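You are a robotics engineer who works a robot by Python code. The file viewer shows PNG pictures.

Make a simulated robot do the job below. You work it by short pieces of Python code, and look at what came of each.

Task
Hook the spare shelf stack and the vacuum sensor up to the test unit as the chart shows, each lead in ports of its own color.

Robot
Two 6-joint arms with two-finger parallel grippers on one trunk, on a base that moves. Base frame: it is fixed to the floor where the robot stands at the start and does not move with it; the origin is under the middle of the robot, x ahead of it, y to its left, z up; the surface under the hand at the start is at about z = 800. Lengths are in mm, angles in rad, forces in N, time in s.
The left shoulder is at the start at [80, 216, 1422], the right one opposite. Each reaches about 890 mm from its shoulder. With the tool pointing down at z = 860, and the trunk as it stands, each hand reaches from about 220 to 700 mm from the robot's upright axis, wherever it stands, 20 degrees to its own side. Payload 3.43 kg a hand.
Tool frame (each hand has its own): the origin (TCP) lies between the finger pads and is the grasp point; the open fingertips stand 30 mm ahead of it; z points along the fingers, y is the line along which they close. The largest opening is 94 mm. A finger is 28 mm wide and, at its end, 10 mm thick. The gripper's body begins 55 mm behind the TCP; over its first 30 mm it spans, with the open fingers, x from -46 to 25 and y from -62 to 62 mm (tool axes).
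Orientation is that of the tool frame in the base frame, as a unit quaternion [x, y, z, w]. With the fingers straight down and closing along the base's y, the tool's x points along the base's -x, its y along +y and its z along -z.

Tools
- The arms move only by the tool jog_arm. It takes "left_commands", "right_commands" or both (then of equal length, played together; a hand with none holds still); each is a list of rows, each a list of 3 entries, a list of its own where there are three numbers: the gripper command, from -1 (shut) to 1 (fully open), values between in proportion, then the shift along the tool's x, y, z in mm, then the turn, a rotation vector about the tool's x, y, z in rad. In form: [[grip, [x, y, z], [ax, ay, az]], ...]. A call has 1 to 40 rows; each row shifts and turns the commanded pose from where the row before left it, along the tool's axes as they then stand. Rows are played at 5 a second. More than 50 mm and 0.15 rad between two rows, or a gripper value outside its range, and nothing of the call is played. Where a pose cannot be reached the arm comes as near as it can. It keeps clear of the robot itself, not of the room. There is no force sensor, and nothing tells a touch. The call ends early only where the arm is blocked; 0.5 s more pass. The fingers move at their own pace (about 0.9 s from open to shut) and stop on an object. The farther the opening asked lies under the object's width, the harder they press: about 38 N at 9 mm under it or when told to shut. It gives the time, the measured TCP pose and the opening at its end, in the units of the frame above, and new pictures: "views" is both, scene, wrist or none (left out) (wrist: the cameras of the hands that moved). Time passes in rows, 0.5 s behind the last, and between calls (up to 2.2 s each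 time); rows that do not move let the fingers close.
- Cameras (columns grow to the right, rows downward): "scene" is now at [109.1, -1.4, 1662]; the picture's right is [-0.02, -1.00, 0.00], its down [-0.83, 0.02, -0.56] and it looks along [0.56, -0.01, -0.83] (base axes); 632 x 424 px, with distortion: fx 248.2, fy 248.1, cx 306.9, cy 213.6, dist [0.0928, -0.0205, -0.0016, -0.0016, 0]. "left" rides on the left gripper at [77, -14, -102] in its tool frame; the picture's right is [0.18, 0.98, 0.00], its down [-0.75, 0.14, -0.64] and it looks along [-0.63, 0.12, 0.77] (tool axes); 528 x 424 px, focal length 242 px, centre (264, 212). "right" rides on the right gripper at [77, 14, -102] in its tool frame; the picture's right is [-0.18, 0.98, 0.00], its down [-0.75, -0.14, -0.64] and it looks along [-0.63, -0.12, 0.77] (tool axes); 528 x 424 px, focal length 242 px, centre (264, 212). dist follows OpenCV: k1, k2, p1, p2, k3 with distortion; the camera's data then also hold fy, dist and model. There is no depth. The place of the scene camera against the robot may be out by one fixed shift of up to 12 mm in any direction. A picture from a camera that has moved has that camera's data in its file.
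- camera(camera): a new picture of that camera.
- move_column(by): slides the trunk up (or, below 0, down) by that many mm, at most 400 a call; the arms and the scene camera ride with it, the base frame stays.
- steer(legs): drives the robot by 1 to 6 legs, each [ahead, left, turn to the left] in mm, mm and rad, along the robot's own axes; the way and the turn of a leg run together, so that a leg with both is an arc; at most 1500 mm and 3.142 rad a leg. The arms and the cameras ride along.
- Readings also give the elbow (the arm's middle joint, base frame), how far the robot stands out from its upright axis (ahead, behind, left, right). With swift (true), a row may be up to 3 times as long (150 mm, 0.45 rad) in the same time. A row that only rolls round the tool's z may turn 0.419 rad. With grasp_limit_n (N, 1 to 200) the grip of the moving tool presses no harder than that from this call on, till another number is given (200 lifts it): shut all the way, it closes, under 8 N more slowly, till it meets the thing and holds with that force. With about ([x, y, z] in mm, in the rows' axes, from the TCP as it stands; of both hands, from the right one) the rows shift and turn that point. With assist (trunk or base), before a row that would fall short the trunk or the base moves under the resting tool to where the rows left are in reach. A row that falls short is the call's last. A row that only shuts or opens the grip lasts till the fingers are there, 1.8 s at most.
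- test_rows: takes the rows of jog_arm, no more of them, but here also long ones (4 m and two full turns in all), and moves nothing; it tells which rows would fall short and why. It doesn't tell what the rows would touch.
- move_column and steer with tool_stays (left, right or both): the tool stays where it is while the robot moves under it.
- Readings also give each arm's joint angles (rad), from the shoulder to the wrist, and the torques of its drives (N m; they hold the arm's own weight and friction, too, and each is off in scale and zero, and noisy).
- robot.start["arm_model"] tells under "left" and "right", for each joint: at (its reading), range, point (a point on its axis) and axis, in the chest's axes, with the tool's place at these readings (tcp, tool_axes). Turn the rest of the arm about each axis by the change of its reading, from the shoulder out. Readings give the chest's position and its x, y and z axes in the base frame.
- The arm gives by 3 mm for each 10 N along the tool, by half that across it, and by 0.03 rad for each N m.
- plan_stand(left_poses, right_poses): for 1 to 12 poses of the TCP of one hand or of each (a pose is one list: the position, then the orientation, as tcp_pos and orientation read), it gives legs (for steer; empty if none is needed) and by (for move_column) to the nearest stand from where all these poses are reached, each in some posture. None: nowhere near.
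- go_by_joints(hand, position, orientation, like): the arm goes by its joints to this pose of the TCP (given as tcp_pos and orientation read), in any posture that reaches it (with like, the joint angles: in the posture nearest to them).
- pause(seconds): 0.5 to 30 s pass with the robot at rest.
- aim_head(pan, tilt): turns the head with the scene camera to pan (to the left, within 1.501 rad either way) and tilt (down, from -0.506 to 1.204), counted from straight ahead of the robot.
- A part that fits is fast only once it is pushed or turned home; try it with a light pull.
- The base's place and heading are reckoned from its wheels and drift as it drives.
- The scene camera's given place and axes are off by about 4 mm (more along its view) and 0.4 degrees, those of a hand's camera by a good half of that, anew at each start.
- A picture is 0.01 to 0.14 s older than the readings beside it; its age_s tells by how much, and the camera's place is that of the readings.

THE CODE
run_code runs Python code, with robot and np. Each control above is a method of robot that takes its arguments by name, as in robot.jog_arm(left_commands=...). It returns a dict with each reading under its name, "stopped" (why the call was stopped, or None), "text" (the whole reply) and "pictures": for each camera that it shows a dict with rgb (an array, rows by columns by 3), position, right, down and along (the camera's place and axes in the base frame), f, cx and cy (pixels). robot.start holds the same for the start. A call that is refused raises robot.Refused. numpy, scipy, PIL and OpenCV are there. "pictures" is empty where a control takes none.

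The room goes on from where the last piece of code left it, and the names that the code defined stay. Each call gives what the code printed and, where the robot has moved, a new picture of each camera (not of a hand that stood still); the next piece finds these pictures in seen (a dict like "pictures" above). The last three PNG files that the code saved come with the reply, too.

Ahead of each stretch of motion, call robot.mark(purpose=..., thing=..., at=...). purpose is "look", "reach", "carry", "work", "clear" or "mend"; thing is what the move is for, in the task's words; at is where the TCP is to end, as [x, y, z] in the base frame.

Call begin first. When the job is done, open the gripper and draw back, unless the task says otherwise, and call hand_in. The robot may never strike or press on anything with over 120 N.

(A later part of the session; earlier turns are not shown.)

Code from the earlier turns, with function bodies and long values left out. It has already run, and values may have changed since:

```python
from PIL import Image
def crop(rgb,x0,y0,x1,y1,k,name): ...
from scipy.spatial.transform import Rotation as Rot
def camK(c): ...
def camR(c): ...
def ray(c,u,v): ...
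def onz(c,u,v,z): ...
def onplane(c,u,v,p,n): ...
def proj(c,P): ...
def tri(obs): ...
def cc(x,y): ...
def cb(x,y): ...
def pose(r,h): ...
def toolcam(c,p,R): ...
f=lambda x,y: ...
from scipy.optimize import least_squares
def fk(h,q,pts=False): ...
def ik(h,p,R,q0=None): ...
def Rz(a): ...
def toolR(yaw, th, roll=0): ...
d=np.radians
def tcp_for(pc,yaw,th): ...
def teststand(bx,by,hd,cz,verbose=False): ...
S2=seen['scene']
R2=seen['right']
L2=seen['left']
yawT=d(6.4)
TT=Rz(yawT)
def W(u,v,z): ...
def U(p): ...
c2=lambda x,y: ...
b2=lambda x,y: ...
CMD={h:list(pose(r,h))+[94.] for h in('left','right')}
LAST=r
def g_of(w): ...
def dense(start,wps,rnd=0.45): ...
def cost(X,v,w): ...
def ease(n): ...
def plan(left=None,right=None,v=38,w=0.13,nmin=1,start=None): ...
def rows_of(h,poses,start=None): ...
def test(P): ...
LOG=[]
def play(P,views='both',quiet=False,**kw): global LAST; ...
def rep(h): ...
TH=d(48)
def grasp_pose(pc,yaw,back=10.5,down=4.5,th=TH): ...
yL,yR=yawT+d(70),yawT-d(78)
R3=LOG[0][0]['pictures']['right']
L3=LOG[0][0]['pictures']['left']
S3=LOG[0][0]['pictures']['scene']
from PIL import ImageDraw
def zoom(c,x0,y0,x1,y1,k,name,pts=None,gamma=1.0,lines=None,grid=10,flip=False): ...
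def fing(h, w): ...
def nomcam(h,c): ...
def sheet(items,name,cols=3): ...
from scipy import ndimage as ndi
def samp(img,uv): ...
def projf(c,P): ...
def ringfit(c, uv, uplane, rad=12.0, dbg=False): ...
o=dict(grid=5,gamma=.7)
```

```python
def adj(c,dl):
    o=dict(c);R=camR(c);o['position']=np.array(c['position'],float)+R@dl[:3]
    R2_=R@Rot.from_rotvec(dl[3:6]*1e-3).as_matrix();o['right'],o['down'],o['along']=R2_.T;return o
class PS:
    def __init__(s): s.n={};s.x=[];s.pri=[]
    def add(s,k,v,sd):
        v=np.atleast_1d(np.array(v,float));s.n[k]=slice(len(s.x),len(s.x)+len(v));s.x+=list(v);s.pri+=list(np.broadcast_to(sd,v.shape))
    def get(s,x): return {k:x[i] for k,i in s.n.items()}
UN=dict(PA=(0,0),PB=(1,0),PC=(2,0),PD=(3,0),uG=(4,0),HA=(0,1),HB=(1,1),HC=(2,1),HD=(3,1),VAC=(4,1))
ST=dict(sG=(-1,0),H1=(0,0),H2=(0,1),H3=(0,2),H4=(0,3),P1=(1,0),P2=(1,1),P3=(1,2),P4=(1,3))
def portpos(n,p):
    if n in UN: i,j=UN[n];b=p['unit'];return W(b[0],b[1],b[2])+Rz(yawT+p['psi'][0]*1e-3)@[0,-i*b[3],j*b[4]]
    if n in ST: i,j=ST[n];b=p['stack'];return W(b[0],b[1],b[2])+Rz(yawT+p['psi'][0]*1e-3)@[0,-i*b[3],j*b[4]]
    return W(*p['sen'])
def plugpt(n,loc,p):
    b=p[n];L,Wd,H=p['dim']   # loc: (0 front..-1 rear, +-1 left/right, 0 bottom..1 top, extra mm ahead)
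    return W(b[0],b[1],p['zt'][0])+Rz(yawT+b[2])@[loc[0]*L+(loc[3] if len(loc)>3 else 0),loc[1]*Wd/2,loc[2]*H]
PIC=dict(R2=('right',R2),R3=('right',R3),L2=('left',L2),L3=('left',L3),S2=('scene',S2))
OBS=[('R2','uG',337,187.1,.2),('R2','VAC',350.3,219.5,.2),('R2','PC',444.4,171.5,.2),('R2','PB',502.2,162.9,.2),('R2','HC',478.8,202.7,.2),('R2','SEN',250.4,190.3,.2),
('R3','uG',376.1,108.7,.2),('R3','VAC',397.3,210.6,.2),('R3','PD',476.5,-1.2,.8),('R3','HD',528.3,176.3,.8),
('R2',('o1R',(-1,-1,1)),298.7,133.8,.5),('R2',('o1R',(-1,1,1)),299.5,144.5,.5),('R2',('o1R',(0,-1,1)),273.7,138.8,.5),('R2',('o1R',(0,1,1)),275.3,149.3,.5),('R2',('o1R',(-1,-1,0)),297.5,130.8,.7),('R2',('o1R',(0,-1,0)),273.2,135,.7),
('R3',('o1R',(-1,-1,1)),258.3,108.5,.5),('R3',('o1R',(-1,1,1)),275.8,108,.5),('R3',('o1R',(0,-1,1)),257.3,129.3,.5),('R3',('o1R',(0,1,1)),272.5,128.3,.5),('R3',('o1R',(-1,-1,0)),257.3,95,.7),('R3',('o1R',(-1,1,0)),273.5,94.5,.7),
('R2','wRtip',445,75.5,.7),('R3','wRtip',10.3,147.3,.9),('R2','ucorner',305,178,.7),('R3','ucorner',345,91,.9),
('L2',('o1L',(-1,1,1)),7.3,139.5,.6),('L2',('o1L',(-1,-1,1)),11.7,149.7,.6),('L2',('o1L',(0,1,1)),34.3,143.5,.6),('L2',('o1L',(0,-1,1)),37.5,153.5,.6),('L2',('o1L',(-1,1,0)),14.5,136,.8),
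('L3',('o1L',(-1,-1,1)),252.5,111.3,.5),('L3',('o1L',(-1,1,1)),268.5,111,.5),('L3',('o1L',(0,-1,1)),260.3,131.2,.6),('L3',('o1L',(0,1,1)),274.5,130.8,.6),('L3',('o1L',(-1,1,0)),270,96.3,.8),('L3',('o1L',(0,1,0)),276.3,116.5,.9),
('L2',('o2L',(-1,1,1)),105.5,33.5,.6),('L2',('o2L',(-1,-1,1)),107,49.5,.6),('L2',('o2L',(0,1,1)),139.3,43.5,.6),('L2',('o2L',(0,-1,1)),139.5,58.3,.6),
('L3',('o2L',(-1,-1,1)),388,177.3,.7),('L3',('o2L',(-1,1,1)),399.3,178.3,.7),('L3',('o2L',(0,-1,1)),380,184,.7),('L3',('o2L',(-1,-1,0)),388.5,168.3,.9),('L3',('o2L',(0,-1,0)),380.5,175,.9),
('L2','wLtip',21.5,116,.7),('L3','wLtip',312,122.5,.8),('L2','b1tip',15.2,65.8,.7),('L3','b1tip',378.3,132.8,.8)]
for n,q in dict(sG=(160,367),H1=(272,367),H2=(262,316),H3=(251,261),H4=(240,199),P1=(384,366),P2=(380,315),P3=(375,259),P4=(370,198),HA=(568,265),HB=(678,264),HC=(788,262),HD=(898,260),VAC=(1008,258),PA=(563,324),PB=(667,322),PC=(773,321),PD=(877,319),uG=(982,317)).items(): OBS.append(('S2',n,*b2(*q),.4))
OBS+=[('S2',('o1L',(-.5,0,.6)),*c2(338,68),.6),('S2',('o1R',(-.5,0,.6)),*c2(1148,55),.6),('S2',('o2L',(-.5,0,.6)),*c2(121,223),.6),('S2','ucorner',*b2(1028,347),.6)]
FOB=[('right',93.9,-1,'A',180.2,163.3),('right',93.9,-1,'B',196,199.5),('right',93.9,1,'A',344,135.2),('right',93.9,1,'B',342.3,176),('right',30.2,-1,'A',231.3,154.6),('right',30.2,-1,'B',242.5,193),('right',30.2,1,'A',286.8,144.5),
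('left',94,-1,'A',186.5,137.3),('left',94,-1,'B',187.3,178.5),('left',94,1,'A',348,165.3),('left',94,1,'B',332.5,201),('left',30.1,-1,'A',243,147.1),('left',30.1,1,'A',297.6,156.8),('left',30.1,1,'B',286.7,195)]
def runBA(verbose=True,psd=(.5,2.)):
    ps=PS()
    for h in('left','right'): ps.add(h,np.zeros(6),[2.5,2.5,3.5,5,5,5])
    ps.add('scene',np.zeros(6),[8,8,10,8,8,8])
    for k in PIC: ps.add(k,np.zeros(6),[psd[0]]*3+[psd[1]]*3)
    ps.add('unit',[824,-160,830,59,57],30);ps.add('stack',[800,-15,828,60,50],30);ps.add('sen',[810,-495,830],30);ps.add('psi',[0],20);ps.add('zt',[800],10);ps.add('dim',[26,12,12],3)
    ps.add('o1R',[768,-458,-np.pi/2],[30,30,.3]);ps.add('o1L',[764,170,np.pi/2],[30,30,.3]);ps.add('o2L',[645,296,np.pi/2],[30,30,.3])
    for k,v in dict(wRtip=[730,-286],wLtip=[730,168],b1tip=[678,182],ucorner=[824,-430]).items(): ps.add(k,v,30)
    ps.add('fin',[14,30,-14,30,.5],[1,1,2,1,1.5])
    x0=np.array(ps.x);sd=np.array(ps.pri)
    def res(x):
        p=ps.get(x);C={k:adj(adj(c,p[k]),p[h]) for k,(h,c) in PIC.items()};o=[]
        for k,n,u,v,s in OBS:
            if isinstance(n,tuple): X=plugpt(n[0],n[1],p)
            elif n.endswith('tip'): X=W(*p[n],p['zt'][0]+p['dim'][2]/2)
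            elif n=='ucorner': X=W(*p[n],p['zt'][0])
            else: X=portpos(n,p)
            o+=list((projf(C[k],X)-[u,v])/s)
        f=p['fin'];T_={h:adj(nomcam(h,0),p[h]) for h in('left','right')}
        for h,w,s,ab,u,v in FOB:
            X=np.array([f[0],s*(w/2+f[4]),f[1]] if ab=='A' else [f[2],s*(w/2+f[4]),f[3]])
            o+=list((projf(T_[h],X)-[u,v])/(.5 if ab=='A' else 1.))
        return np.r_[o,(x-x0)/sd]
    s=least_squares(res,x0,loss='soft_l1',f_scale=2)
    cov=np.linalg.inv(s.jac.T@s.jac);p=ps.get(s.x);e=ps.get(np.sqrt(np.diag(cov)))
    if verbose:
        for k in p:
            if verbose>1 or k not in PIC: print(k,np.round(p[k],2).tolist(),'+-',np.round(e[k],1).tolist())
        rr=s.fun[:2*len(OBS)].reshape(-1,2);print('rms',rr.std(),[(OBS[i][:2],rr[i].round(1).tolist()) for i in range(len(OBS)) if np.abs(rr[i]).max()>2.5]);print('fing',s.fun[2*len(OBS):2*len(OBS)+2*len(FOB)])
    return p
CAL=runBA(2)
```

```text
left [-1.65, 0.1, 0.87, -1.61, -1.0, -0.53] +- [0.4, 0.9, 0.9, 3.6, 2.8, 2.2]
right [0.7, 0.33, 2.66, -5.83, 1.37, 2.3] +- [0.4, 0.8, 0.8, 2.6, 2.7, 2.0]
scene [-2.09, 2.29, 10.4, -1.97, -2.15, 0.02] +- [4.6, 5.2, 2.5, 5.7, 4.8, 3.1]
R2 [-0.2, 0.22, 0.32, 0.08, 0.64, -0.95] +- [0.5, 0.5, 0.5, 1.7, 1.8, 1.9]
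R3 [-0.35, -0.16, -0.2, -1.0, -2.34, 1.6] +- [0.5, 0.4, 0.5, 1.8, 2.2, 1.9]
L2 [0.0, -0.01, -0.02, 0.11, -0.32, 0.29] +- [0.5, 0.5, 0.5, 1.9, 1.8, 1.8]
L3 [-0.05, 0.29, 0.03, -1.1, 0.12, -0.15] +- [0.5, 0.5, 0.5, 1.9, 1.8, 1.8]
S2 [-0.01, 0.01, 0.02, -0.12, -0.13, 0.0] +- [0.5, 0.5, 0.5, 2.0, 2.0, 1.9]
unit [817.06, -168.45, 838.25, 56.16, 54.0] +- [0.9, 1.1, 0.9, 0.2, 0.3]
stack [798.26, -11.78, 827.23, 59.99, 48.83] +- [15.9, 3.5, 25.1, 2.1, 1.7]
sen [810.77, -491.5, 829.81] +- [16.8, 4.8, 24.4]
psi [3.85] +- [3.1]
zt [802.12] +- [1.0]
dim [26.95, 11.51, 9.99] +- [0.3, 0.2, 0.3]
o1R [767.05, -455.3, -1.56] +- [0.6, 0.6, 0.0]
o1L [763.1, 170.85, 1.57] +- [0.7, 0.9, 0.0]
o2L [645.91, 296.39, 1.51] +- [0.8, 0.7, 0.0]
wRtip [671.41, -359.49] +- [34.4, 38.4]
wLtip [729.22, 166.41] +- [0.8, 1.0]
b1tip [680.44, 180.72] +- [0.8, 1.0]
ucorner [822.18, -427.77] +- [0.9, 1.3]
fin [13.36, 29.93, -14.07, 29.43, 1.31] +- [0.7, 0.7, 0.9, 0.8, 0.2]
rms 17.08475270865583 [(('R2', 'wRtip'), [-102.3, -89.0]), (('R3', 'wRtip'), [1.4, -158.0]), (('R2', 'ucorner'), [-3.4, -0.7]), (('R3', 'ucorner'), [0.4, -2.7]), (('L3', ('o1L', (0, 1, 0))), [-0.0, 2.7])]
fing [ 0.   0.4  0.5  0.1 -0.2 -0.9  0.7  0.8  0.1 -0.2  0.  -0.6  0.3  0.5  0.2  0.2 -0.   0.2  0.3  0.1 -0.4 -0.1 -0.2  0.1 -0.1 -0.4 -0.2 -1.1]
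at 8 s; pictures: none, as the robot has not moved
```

```python
OBS=[o for o in OBS if o[1]!='wRtip']
CAL=runBA(2)
```

```text
left [-1.76, 0.33, 1.11, -0.94, -0.52, -0.44] +- [0.4, 0.9, 0.9, 3.6, 2.8, 2.2]
right [0.7, 1.16, 2.92, -1.41, 1.92, 0.5] +- [0.4, 0.8, 0.8, 2.5, 2.7, 2.0]
scene [-1.54, 1.96, 10.05, -2.19, -2.44, 0.12] +- [4.6, 5.2, 2.5, 5.7, 4.7, 3.1]
R2 [-0.12, 0.41, 0.38, -0.83, -0.75, 0.59] +- [0.5, 0.5, 0.5, 1.8, 1.8, 1.8]
R3 [-0.59, 0.01, -0.19, -0.25, -0.69, -0.81] +- [0.5, 0.4, 0.5, 1.7, 1.9, 1.8]
L2 [0.06, -0.05, -0.0, 0.18, 0.06, 0.42] +- [0.5, 0.5, 0.5, 1.9, 1.8, 1.8]
L3 [-0.08, 0.09, 0.01, -0.49, -0.12, -0.28] +- [0.5, 0.4, 0.5, 1.8, 1.8, 1.8]
S2 [-0.01, 0.01, 0.02, -0.14, -0.15, 0.01] +- [0.5, 0.5, 0.5, 2.0, 2.0, 1.9]
unit [817.25, -168.87, 838.14, 56.13, 54.2] +- [1.0, 1.1, 0.9, 0.2, 0.3]
stack [798.35, -12.01, 827.28, 60.02, 48.86] +- [15.9, 3.5, 25.1, 2.1, 1.7]
sen [810.75, -491.66, 829.87] +- [16.7, 4.8, 24.5]
psi [3.43] +- [3.1]
zt [801.62] +- [1.0]
dim [26.89, 11.51, 10.19] +- [0.3, 0.2, 0.3]
o1R [767.09, -455.65, -1.56] +- [0.7, 0.6, 0.0]
o1L [763.28, 171.08, 1.57] +- [0.7, 0.9, 0.0]
o2L [646.06, 296.5, 1.5] +- [0.8, 0.7, 0.0]
wRtip [730.0, -286.0] +- [30.0, 30.0]
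wLtip [729.39, 166.65] +- [0.8, 1.0]
b1tip [680.59, 180.91] +- [0.8, 1.0]
ucorner [822.35, -428.19] +- [0.9, 1.3]
fin [13.15, 29.87, -14.26, 29.44, 1.29] +- [0.7, 0.7, 0.9, 0.8, 0.2]
rms 0.6173720017801249 [(('R2', 'ucorner'), [-3.7, -0.7]), (('R3', 'ucorner'), [0.4, -2.6])]
fing [-0.   0.   0.4 -0.  -0.1 -0.7  0.6  0.9  0.2 -0.4 -0.  -0.6  0.3  0.5  0.1  0.2 -0.1  0.2  0.4  0.2 -0.4 -0.  -0.1  0.2 -0.1 -0.3 -0.3 -1.1]
at 8 s; pictures: none, as the robot has not moved
```

```python
OBS=[o for o in OBS if o[1]!='ucorner']
Lc=adj(L3,CAL['left']);Rc=adj(R3,CAL['right']);Sc=adj(S2,CAL['scene'])
print('unit corner',U(tri([(adj(R2,CAL['right']),305,178),(Rc,345,91)])))
for up_ in (785,790,795,800):
    print(up_);ringfit(Lc,(75,-3),up_,rad=13,dbg=True);print('   scene',U(onplane(Sc,*b2(160,367),W(up_,0,0),TT[:,0])), 'edge L',U(onplane(Lc,125,120,W(up_,0,0),TT[:,0])),U(onplane(Lc,97,250,W(up_,0,0),TT[:,0])),'edge S',U(onplane(Sc,*b2(122,396),W(up_,0,0),TT[:,0])),U(onplane(Sc,*b2(42,152),W(up_,0,0),TT[:,0])))
zoom(L3,0,0,264,212,4,'a.png',gamma=.7,grid=20)
zoom(S3,215,170,435,260,6,'b.png',gamma=.8,grid=20)
```

```text
unit corner [ 820.5 -424.9  805.6]
785
   scene [785.   42.7 849.9] edge L [785.   62.7 865.3] [785.   62.9 908.9] edge S [785.   67.1 821.4] [ 785.    67.1 1025.8]
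790
   scene [790.   44.4 842. ] edge L [790.   67.5 862.5] [790.   67.8 909.4] edge S [790.   69.  813.2] [ 790.    68.9 1019.7]
795
   scene [795.   46.  834.1] edge L [795.   72.3 859.7] [795.   72.6 909.9] edge S [795.   70.8 805. ] [ 795.    70.8 1013.6]
800
   scene [800.   47.6 826.2] edge L [800.   77.2 857. ] [800.   77.5 910.4] edge S [800.   72.7 796.8] [ 800.    72.7 1007.5]
at 8 s; pictures: a.png, b.png
```

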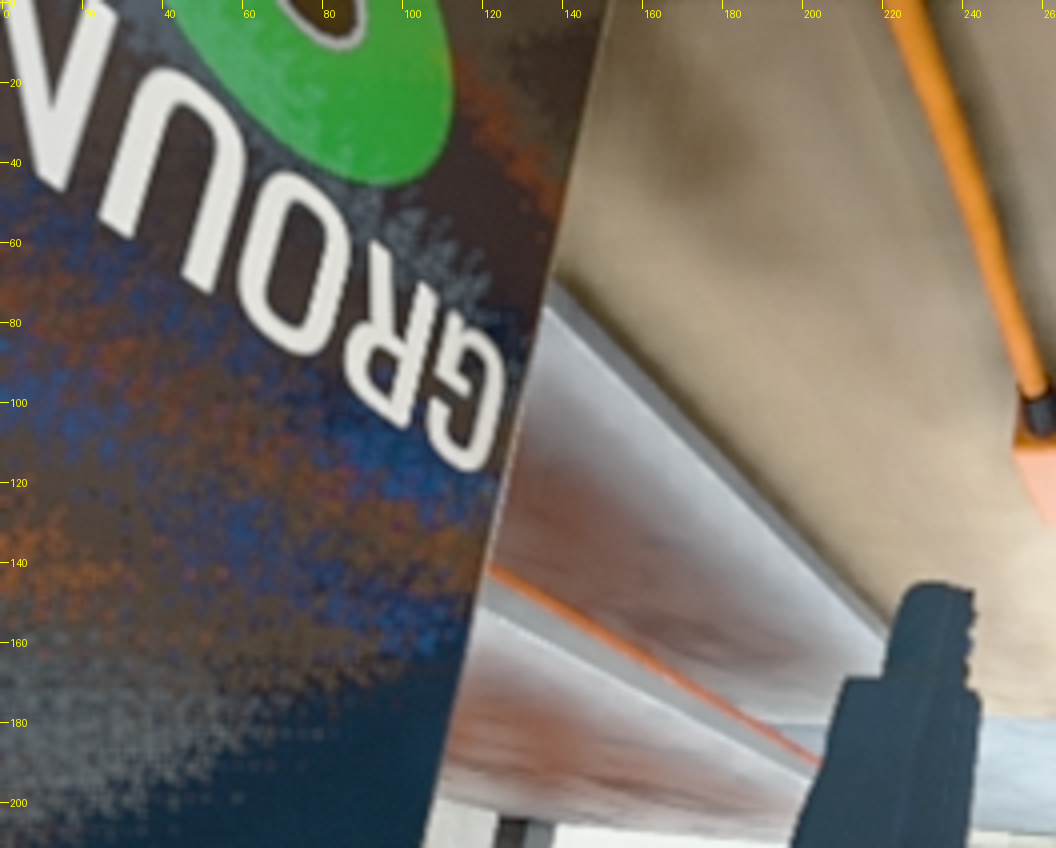

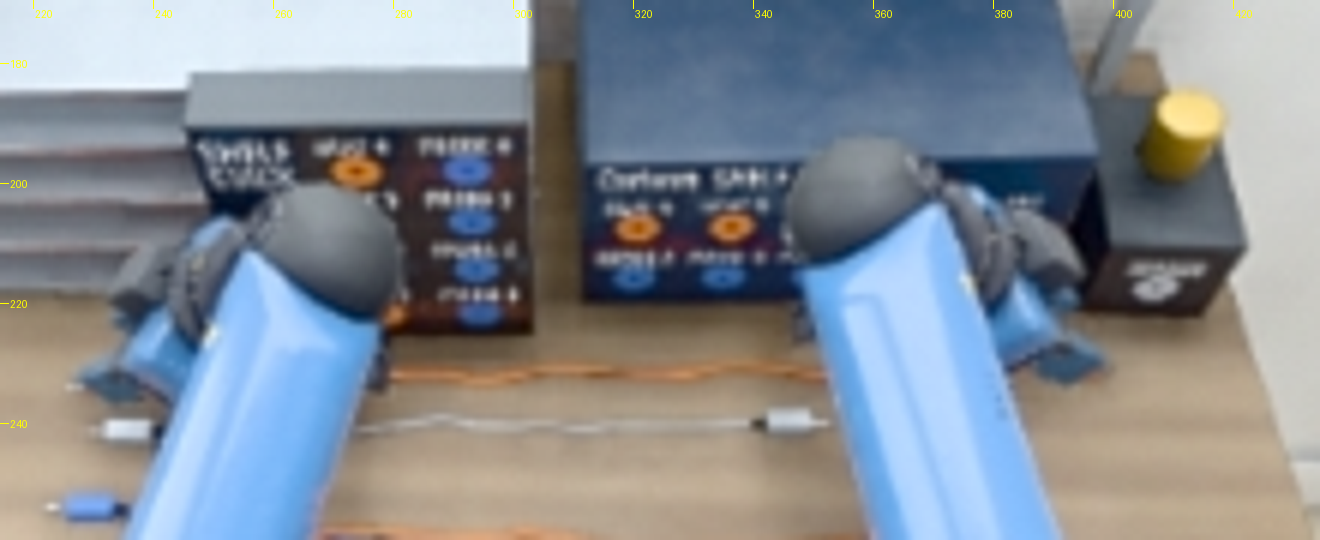

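```python
MOUNT={h:adj(nomcam(h,0),CAL[h]) for h in('left','right')}
def camtool(h,c):
    # tool pose that goes with a calibrated world camera
    R=camR(c)@camR(MOUNT[h]).T; return np.array(c['position'])-R@MOUNT[h]['position'],R
def tocmd(h,c,p,R):
    # command that brings the tool from where picture c shows it to (p,R)
    p0,R0_=camtool(h,c); pc,Rc_=CMD[h][:2]
    dR=Rc_@R0_.T
    return pc+(p-p0), dR@R
FA=np.array([13.5,0,30.])
def grasp_at(front,pyaw,hyaw,zt,clear=1.2,th=TH,aback=24.):
    ctr=np.array([front[0],front[1],zt+clear])-Rz(pyaw)@[19.5,0,0]
    A=ctr-Rz(hyaw)@[aback-19.5,0,0];R=toolR(hyaw,th);return A-R@FA,R
Lc=adj(adj(L3,CAL['L3']),CAL['left']);Rc=adj(adj(R3,CAL['R3']),CAL['right'])
zt=CAL['zt'][0]
tg={}
for h,c,n,hy in(('left',Lc,'o1L',yL),('right',Rc,'o1R',yR)):
    p,R=grasp_at(W(*CAL[n][:2],0),yawT+CAL[n][2],hy,zt)
    print(h,'tool by cam - cmd',U(camtool(h,c)[0]-CMD[h][0]),U(Rot.from_matrix(camtool(h,c)[1]@CMD[h][1].T).as_rotvec())*1e3)
    tg[h]=tocmd(h,c,p,R);print(U(p),U(tg[h][0]))
P=plan(left=[(tg['left'][0]+Rz(yL)@[-4,0,14],tg['left'][1],25),(*tg['left'],25)],right=[(tg['right'][0]+Rz(yR)@[-4,0,14],tg['right'][1],25),(*tg['right'],25)],v=18)
r=play(P)
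```

```text
left tool by cam - cmd [ 0.8  1.7 -0.7] [-0.8  3.4  5.8]
[758.3 137.9 834.2] [757.4 136.3 834.9]
right tool by cam - cmd [ 1.6  0.7 -1.1] [ 1.6  1.  -3.7]
[ 763.8 -421.9  834.2] [ 762.2 -422.6  835.2]
1 left t 9.3 uvz [759.3 137.8 833.6] meas-cmd [ 1.9  1.6 -1.3] mrad [0.  0.4 5.1] w 25.2 tq [-0.35, 15.28, -0.24, 5.42, -0.9, 0.18, 0.07] chest 1386.6
1 right t 9.3 uvz [ 762.8 -420.7  834. ] meas-cmd [ 0.6  1.8 -1.2] mrad [ 1.7  3.3 -1.7] w 25.2 tq [0.0, 19.41, 0.14, 6.39, -0.69, -0.03, -0.11] chest 1386.6
at 9 s; pictures: scene, right, left
```

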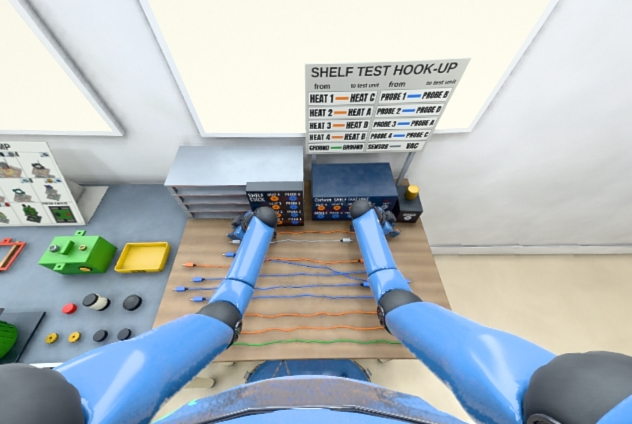

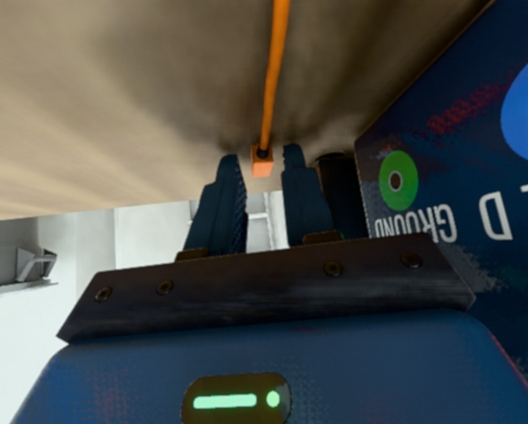

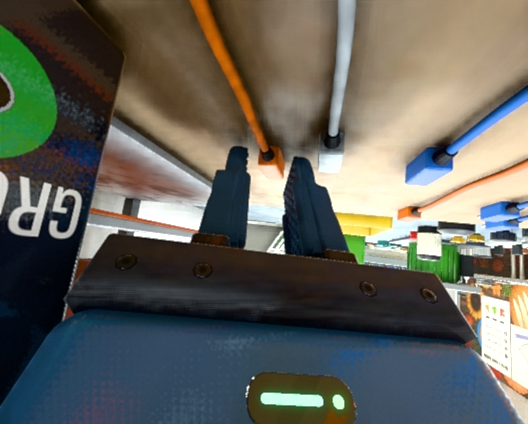

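```python
R4=LOG[1][0]['pictures']['right'];L4=LOG[1][0]['pictures']['left']
def boxlines(front,Rp,dim):
    L,Wd,H=dim
    V=lambda a,b,c_:front+Rp@[a*L,b*Wd/2,c_*H/2]
    return [np.array([V(-1,-1,1),V(-1,1,1),V(0,1,1),V(0,-1,1),V(-1,-1,1),V(-1,-1,-1),V(-1,1,-1),V(-1,1,1)])]
ims=[]
for h,c,n in(('right',R4,'o1R'),('left',L4,'o1L')):
    cc_=adj(c,CAL[h]);b=CAL[n]
    ims.append((c,235,135,300,190,10,dict(gamma=.7,grid=5,lines=[projf(cc_,l) for l in boxlines(W(b[0],b[1],zt+CAL['dim'][2]/2),Rz(yawT+b[2]),CAL['dim'])])))
    ims.append((c,235,135,300,190,10,dict(gamma=.7,grid=5)))
    print(h,U(camtool(h,cc_)[0]-CMD[h][0]),U(Rot.from_matrix(camtool(h,cc_)[1]@CMD[h][1].T).as_rotvec())*1e3, toolcam(c,*pose(LAST,h))['position'])
sheet(ims,'a.png',2)
ringfit(adj(R4,CAL['right']),(396,181),817.3,rad=13,dbg=True)
ringfit(adj(L4,CAL['left']),(0,92),793,rad=13,dbg=True)
```

```text
right [-0.3  2.4 -1.6] [4.8 0.8 0.3] [  77.5   12.9 -102.4]
left [ 2.   1.7 -0.6] [ 0.4 -1.2  4.6] [  76.5  -14.  -102.3]
[793.   43.9 836.4] rad 12.55 n 17 rms 0.1 [-16.7  86.3]
at 9 s; pictures: a.png
```

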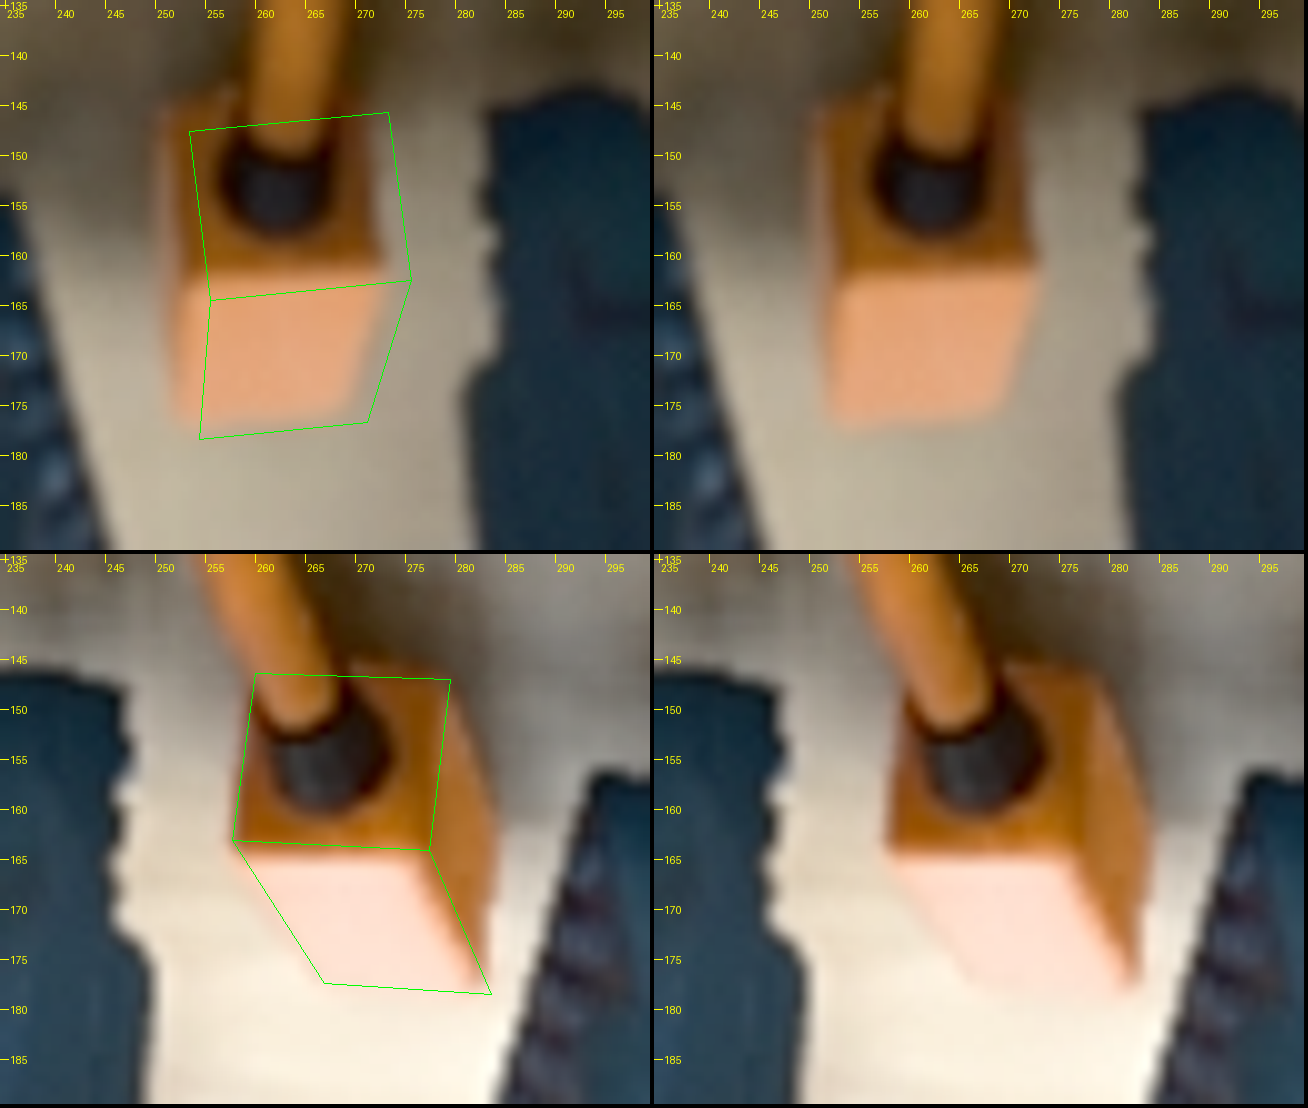

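```python
def grip(views='wrist',n=1,**kw):
    return play({h:[(CMD[h][0],CMD[h][1],w)]*n for h,w in kw.items()},views=views)
r=grip(left=0,right=0)
R5=r['pictures']['right'];L5=r['pictures']['left']
o=dict(gamma=.7,grid=5)
sheet([(R5,225,125,305,215,8,o),(L5,225,125,305,215,8,o)],'a.png',2)
```

```text
2 left t 10.1 uvz [758.7 137.8 835.2] meas-cmd [1.3 1.5 0.3] mrad [1.6 1.3 5.6] w 10.8 tq [-0.09, 15.25, -0.23, 5.56, -0.9, 0.17, 0.05] chest 1386.6
2 right t 10.1 uvz [ 763.1 -420.7  833.6] meas-cmd [ 0.9  1.9 -1.6] mrad [ 1.7  3.3 -1.7] w 10.6 tq [0.13, 19.98, 0.06, 6.14, -0.77, 0.02, -0.05] chest 1386.6
at 10 s; pictures: scene, right, left, a.png
```

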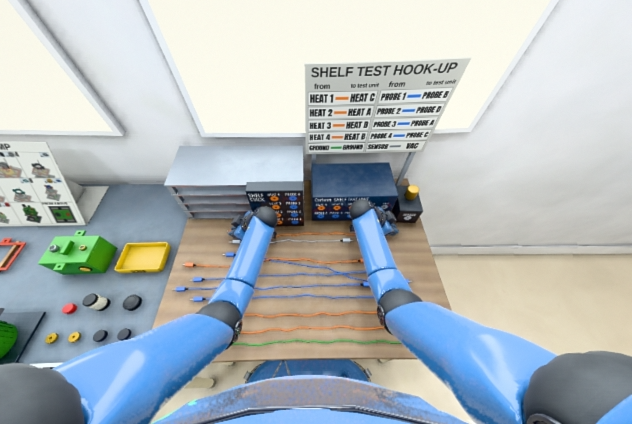

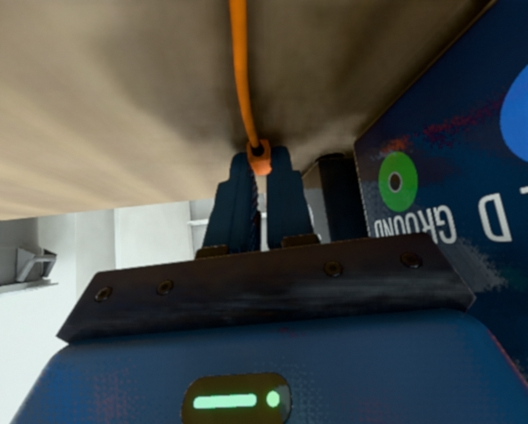

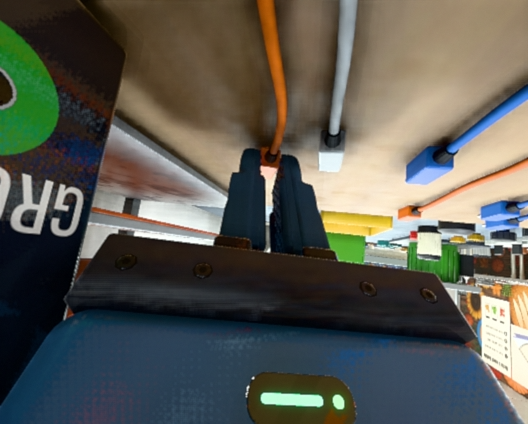

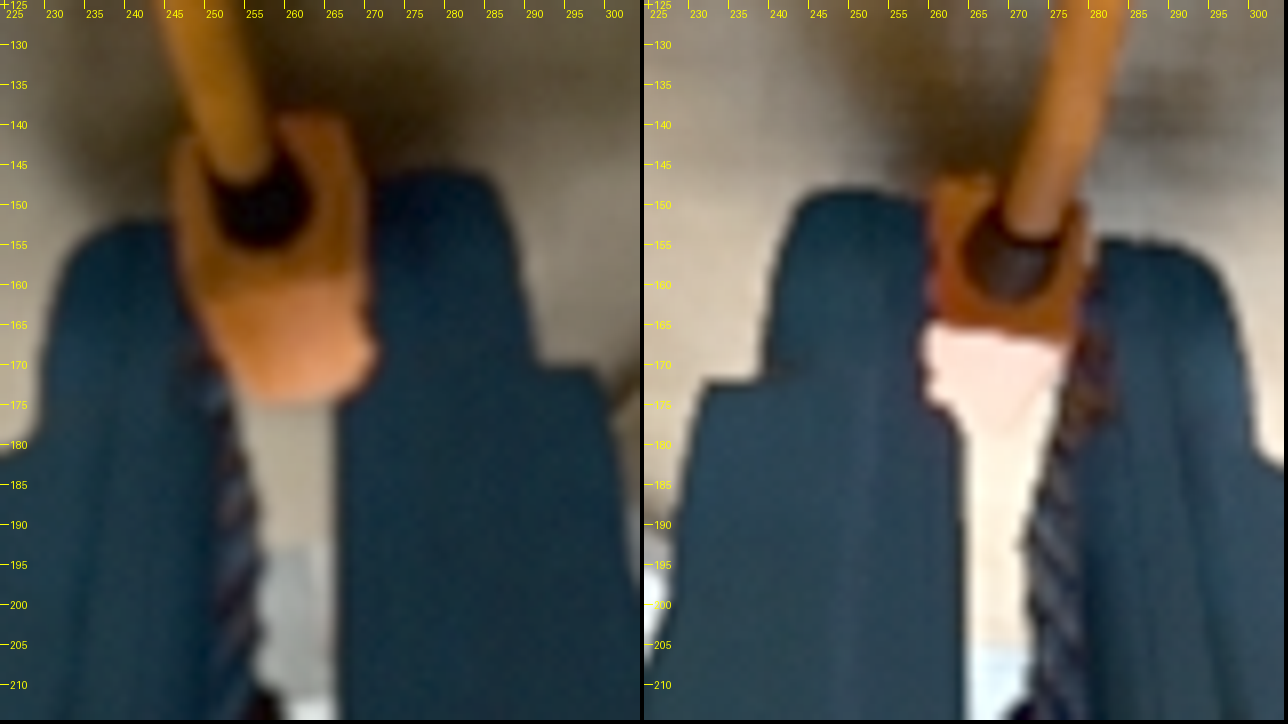

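```python
# hand frame G: origin at fingertip corner A, x along the plug, z up when the plug is level
def Gmat(th=TH): return toolR(0,th).T      # columns: G axes in tool axes
def Gcam(h,c,th=TH):
    G=Gmat(th);m=MOUNT[h];o=dict(m);o['position']=G.T@(m['position']-FA)
    for k in('right','down','along'): o[k]=G.T@m[k]
    o['rgb']=c['rgb'];return o
def sagprofile(h,c,y=0.,half=1.5,name=None):
    # colour along the mid-plane of the fingers, by angle below the level, seen from the camera
    g=Gcam(h,c);x=np.full(400,8.);z=np.linspace(-10,22,400)
    I=np.mean([samp(c['rgb'],projf(g,np.c_[x,np.full(400,y+e),z])) for e in np.linspace(-half,half,5)],0)
    gr=np.linalg.norm(np.gradient(ndi.gaussian_filter1d(I,3,axis=0),axis=0),axis=1)
    pk=[i for i in range(1,399) if gr[i]>gr[i-1] and gr[i]>=gr[i+1] and gr[i]>.35]
    return [(round(z[i],2),round(gr[i],1)) for i in pk]
for h,c in(('right',R5),('left',L5)):
    print(h,Gcam(h,c)['position'])
    for y in(-4.3,0,4.3): print(y,sagprofile(h,c,y,.6 if y else 1.5))
print('before');print(sagprofile('right',R4,1.5),sagprofile('right',R4,5.5,.6),sagprofile('right',R4,-2.5,.6))
```

```text
right [-132.4   14.2   56.4]
-4.3 [(np.float64(-9.44), np.float64(0.5)), (np.float64(-8.08), np.float64(0.7)), (np.float64(-5.59), np.float64(3.9)), (np.float64(0.27), np.float64(2.9)), (np.float64(3.95), np.float64(2.1)), (np.float64(8.53), np.float64(1.5)), (np.float64(10.61), np.float64(1.8)), (np.float64(12.3), np.float64(2.1)), (np.float64(16.07), np.float64(1.2)), (np.float64(19.19), np.float64(1.6)), (np.float64(21.6), np.float64(2.2))]
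0 [(np.float64(-9.52), np.float64(1.2)), (np.float64(-5.91), np.float64(1.6)), (np.float64(0.75), np.float64(2.7)), (np.float64(3.87), np.float64(3.3)), (np.float64(9.01), np.float64(1.4)), (np.float64(9.89), np.float64(1.3)), (np.float64(13.02), np.float64(4.3)), (np.float64(17.35), np.float64(0.6)), (np.float64(18.39), np.float64(0.5)), (np.float64(21.44), np.float64(0.5))]
4.3 [(np.float64(-8.72), np.float64(2.2)), (np.float64(3.71), np.float64(2.7)), (np.float64(6.12), np.float64(1.2)), (np.float64(9.17), np.float64(3.5)), (np.float64(11.41), np.float64(5.7))]
left [-134.1  -15.6   56. ]
-4.3 [(np.float64(-9.52), np.float64(0.7)), (np.float64(-8.24), np.float64(0.4)), (np.float64(-5.27), np.float64(3.9)), (np.float64(-3.5), np.float64(0.5)), (np.float64(-2.38), np.float64(0.6)), (np.float64(-0.22), np.float64(1.1)), (np.float64(2.43), np.float64(1.3)), (np.float64(4.84), np.float64(2.2)), (np.float64(6.6), np.float64(12.1)), (np.float64(9.73), np.float64(7.5)), (np.float64(11.09), np.float64(1.4)), (np.float64(12.3), np.float64(4.5))]
0 [(np.float64(-6.07), np.float64(1.3)), (np.float64(-5.03), np.float64(0.8)), (np.float64(-3.42), np.float64(1.7)), (np.float64(-2.06), np.float64(2.3)), (np.float64(-0.62), np.float64(0.9)), (np.float64(3.63), np.float64(2.4)), (np.float64(6.52), np.float64(17.5)), (np.float64(13.5), np.float64(3.9)), (np.float64(14.3), np.float64(4.0)), (np.float64(16.71), np.float64(0.9)), (np.float64(19.67), np.float64(1.5)), (np.float64(21.28), np.float64(2.2))]
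4.3 [(np.float64(-9.6), np.float64(1.0)), (np.float64(-7.83), np.float64(0.8)), (np.float64(-5.19), np.float64(1.3)), (np.float64(-2.46), np.float64(4.5)), (np.float64(-0.94), np.float64(0.9)), (np.float64(2.67), np.float64(2.5)), (np.float64(6.6), np.float64(16.7)), (np.float64(8.53), np.float64(1.0)), (np.float64(10.37), np.float64(1.2)), (np.float64(11.09), np.float64(1.1)), (np.float64(12.94), np.float64(0.7)), (np.float64(14.14), np.float64(0.8)), (np.float64(15.42), np.float64(0.9)), (np.float64(17.35), np.float64(2.8)), (np.float64(19.99), np.float64(4.3)), (np.float64(21.68), np.float64(2.7))]
before
[(np.float64(-2.7), np.float64(3.8)), (np.float64(3.07), np.float64(3.8)), (np.float64(5.4), np.float64(6.9)), (np.float64(9.25), np.float64(0.4)), (np.float64(14.22), np.float64(2.7))] [(np.float64(-8.48), np.float64(1.2)), (np.float64(-1.9), np.float64(0.5)), (np.float64(-0.3), np.float64(0.6)), (np.float64(3.39), np.float64(0.8)), (np.float64(5.8), np.float64(6.8)), (np.float64(9.09), np.float64(1.3)), (np.float64(9.97), np.float64(1.3)), (np.float64(15.82), np.float64(0.4))] [(np.float64(-9.28), np.float64(0.6)), (np.float64(-6.95), np.float64(1.6)), (np.float64(-3.42), np.float64(1.6)), (np.float64(1.71), np.float64(2.4)), (np.float64(4.84), np.float64(6.6)), (np.float64(7.56), np.float64(0.4)), (np.float64(9.33), np.float64(0.5)), (np.float64(13.9), np.float64(2.8))]
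at 10 s; pictures: none, as the robot has not moved
```

```python
robot.mark(purpose='mend',thing='grip on the right plug of the first orange lead',at=(CMD['right'][0]+Rz(yR)@[-4,0,0]).round().tolist())
p,R,_=CMD['right'];p2=p+Rz(yR)@[-4,0,0]
play({'right':[(p,R,18)]},views='none',quiet=True)
play({'right':[((p+p2)/2,R,18),(p2,R,18)]},views='none',quiet=True)
r=grip(right=0)
R6=r['pictures']['right']
def sp(h,c,y=0,half=1.5): return [(float(a),float(b)) for a,b in sagprofile(h,c,y,half) if b>1]
for y in(-4.3,0,4.3): print(y,sp('right',R6,y,.6 if y else 1.5))
sheet([(R5,225,125,305,215,8,o),(R6,225,125,305,215,8,o)],'a.png',2)
```

```text
5 right t 12.5 uvz [ 761.8 -419.1  834.8] meas-cmd [ 0.5 -0.5 -0.4] mrad [ 1.7  3.3 -1.7] w 10.9 tq [0.1, 19.84, 0.07, 6.23, -0.75, -0.06, -0.08] chest 1386.6
-4.3 [(-6.39, 1.3), (-4.15, 2.7), (1.47, 2.4), (5.24, 3.0), (9.17, 2.2), (10.93, 2.2), (12.94, 1.9), (14.3, 1.3), (14.7, 1.3), (19.19, 1.6), (21.6, 2.0)]
0 [(-5.19, 1.1), (-4.47, 1.1), (-4.15, 1.1), (2.27, 3.0), (5.24, 4.3), (9.41, 2.2), (13.82, 4.2)]
4.3 [(-7.43, 2.2), (4.84, 3.4), (9.17, 3.7), (11.49, 5.9)]
at 13 s; pictures: scene, a.png
```

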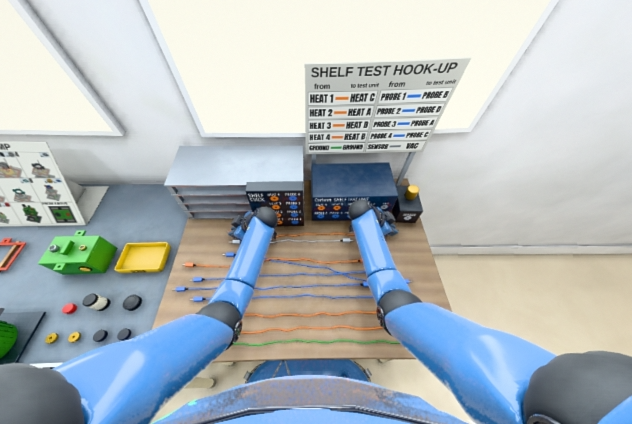

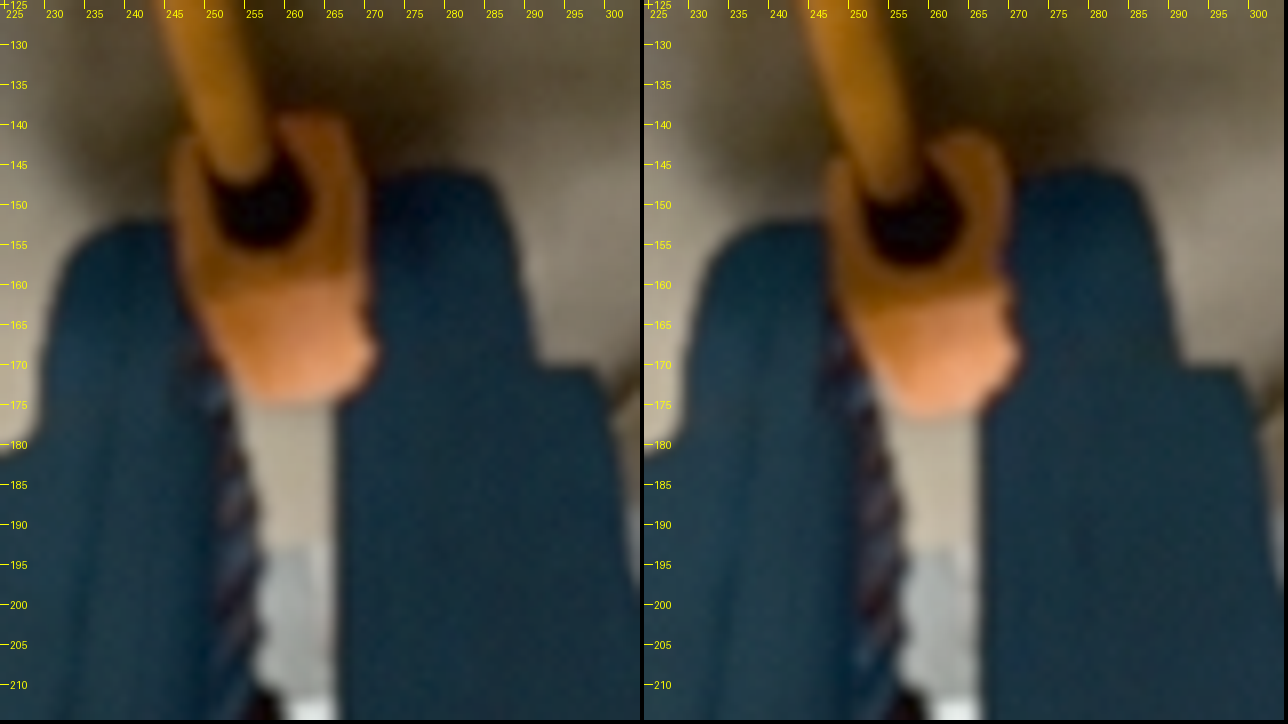

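```python
FRONT={'left':np.array([24.,0,3.6]),'right':np.array([23.8,0,3.6])}
def at_plug(h,uvz,yawdeg,w=0.,th=TH):
    y=yawT+d(yawdeg);R=toolR(y,th);A=W(*uvz)-Rz(y)@FRONT[h];return (A-R@FA,R,w)
wl=[at_plug('left',(752,150,852),62),at_plug('left',(738,55,885),20),at_plug('left',(738,-15,866),0)]
wr=[at_plug('right',(756,-440,858),-70),at_plug('right',(755,-345,922),-20),at_plug('right',(762,-281,921),0)]
P=plan(left=wl,right=wr,v=32,w=.12);test(P)
robot.mark(purpose='carry',thing='first orange lead to HEAT 1 and HEAT C',at=at_plug('left',(793,-15,837),0)[0].round().tolist())
r=play(P)
```

```text
14 rows: every row is in reach
6 left t 15.8 uvz [705.  -14.5 892.6] meas-cmd [ 1.   0.5 -1.1] mrad [0.6 1.4 4.3] w 10.7 tq [-0.57, 8.07, -0.15, 6.69, -0.36, 1.02, 0.04] chest 1386.6
6 right t 15.8 uvz [ 728.  -280.1  948.2] meas-cmd [-0.1  0.9 -0.5] mrad [-1.5  6.  -0.9] w 10.9 tq [0.22, 12.14, 0.0, 6.81, -0.06, 1.06, -0.07] chest 1386.6
at 16 s; pictures: scene, right, left
```

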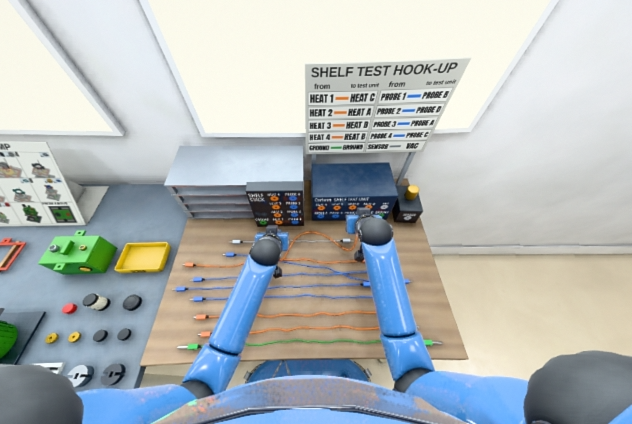

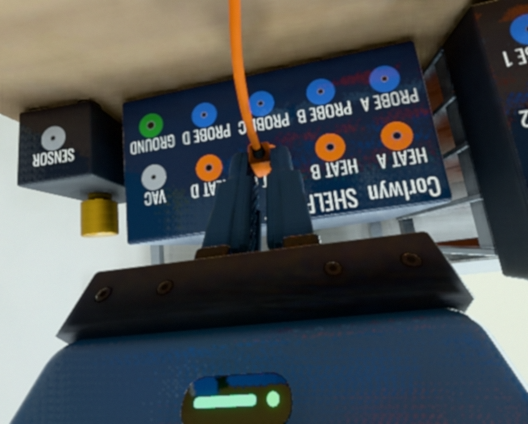

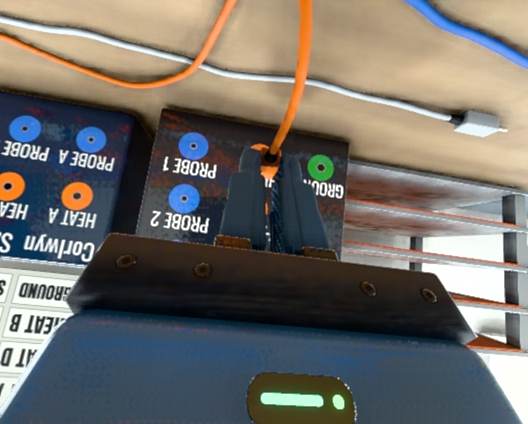

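```python
R7=r['pictures']['right'];L7=r['pictures']['left'];S7=r['pictures']['scene']
zoom(S7,215,170,435,310,5,'a.png',grid=20)
zoom(L7,0,90,360,400,3,'b.png',flip=True,grid=0)
def rings(h,c,names,cal=None,dbg=True):
    cal=cal or CAL;cc_=adj(c,cal[h]);out={}
    for n in names:
        X=portpos(n,cal);uv=projf(cc_,X)
        if not(5<uv[0]<523 and 5<uv[1]<300): continue
        f=ringfit(cc_,uv,U(X)[0],rad=12.8)
        if f and f[2]>=30 and abs(f[1]-12.8)<1:
            out[n]=f
            if dbg: print(h,n,f[0],round(f[1],2),f[2],U(onplane(cc_,*f[0],X,TT[:,0])))
    return out
CAL['stack'][:]=[793,-15.5,837,59.5,48.5];CAL['sen'][:]=[805,-491,838]
oR=rings('right',R7,list(UN)+['SEN']);oL=rings('left',L7,['sG','P1','P2','PA','PB','HA','HB'])
for h,c in(('right',R7),('left',L7)):
    for y in(-4.3,0,4.3): print(h,y,sp(h,c,y,.6 if y else 1.5))
sheet([(R7,225,125,305,215,8,o),(L7,225,125,305,215,8,o)],'c.png',2)
```

```text
right PA [383.9  78.5] 12.94 73 [ 817.2 -168.1  836.5]
right PB [320.1  91.2] 12.99 74 [ 817.4 -224.5  836.7]
right PD [203.7 114.4] 12.91 74 [ 817.8 -336.9  836.8]
right uG [150.5 125. ] 12.92 76 [ 818.  -393.   836.8]
right HA [396.3 135.3] 13.09 77 [ 817.2 -168.1  890.9]
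right HB [329.6 146.7] 13.08 76 [ 817.4 -224.5  891. ]
right HD [208.5 167.3] 13.12 76 [ 817.8 -337.   890.9]
right VAC [153.3 176.8] 13.0 74 [ 818. -393.  891.]
right SEN [ 52.8 138.2] 13.61 71 [ 805.  -489.6  838.9]
left sG [320.3 167.3] 12.91 74 [792.8  44.5 836.3]
left P1 [193.2 145.6] 12.93 76 [793.2 -73.7 836.1]
left P2 [183.9 198.2] 12.92 73 [793.2 -73.7 884.2]
left PA [ 90.9 139.3] 12.89 77 [ 817.2 -171.4  837.8]
left PB [ 24.8 128.3] 12.85 75 [ 817.4 -228.   837.7]
left HA [ 76.8 195.5] 12.93 78 [ 817.2 -171.7  892.1]
left HB [  7.7 185.9] 13.01 46 [ 817.4 -228.4  892.1]
right -4.3 [(-6.79, 2.1), (-4.15, 4.1), (1.39, 1.6), (5.08, 5.6), (8.05, 2.3), (10.21, 1.3), (12.22, 3.1), (13.58, 3.6), (16.15, 3.9), (18.55, 4.7), (21.12, 1.3)]
right 0 [(-7.91, 2.1), (-3.82, 4.4), (2.11, 1.2), (5.0, 8.1), (9.73, 2.3), (13.9, 4.9), (16.87, 2.2), (19.19, 4.3), (20.8, 9.8)]
right 4.3 [(-7.43, 4.4), (-2.94, 1.7), (-1.66, 1.4), (4.92, 5.6), (6.36, 1.1), (9.17, 3.5), (11.49, 4.9)]
left -4.3 [(-7.03, 11.5), (-5.27, 7.5), (-2.94, 1.1), (-0.3, 1.6), (6.6, 4.9), (9.41, 2.4), (10.93, 1.9), (12.14, 2.5)]
left 0 [(-6.55, 3.4), (-4.87, 2.6), (-2.06, 3.3), (3.79, 2.1), (6.28, 9.9), (10.61, 3.0), (15.1, 3.9), (19.27, 7.7)]
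left 4.3 [(-8.4, 1.3), (-7.19, 1.3), (-4.55, 1.8), (-2.46, 3.9), (2.75, 2.2), (5.96, 9.3), (11.81, 5.9), (14.3, 15.5), (15.74, 16.7), (17.51, 1.6), (18.87, 2.1), (20.64, 2.1)]
at 16 s; pictures: a.png, b.png, c.png
```

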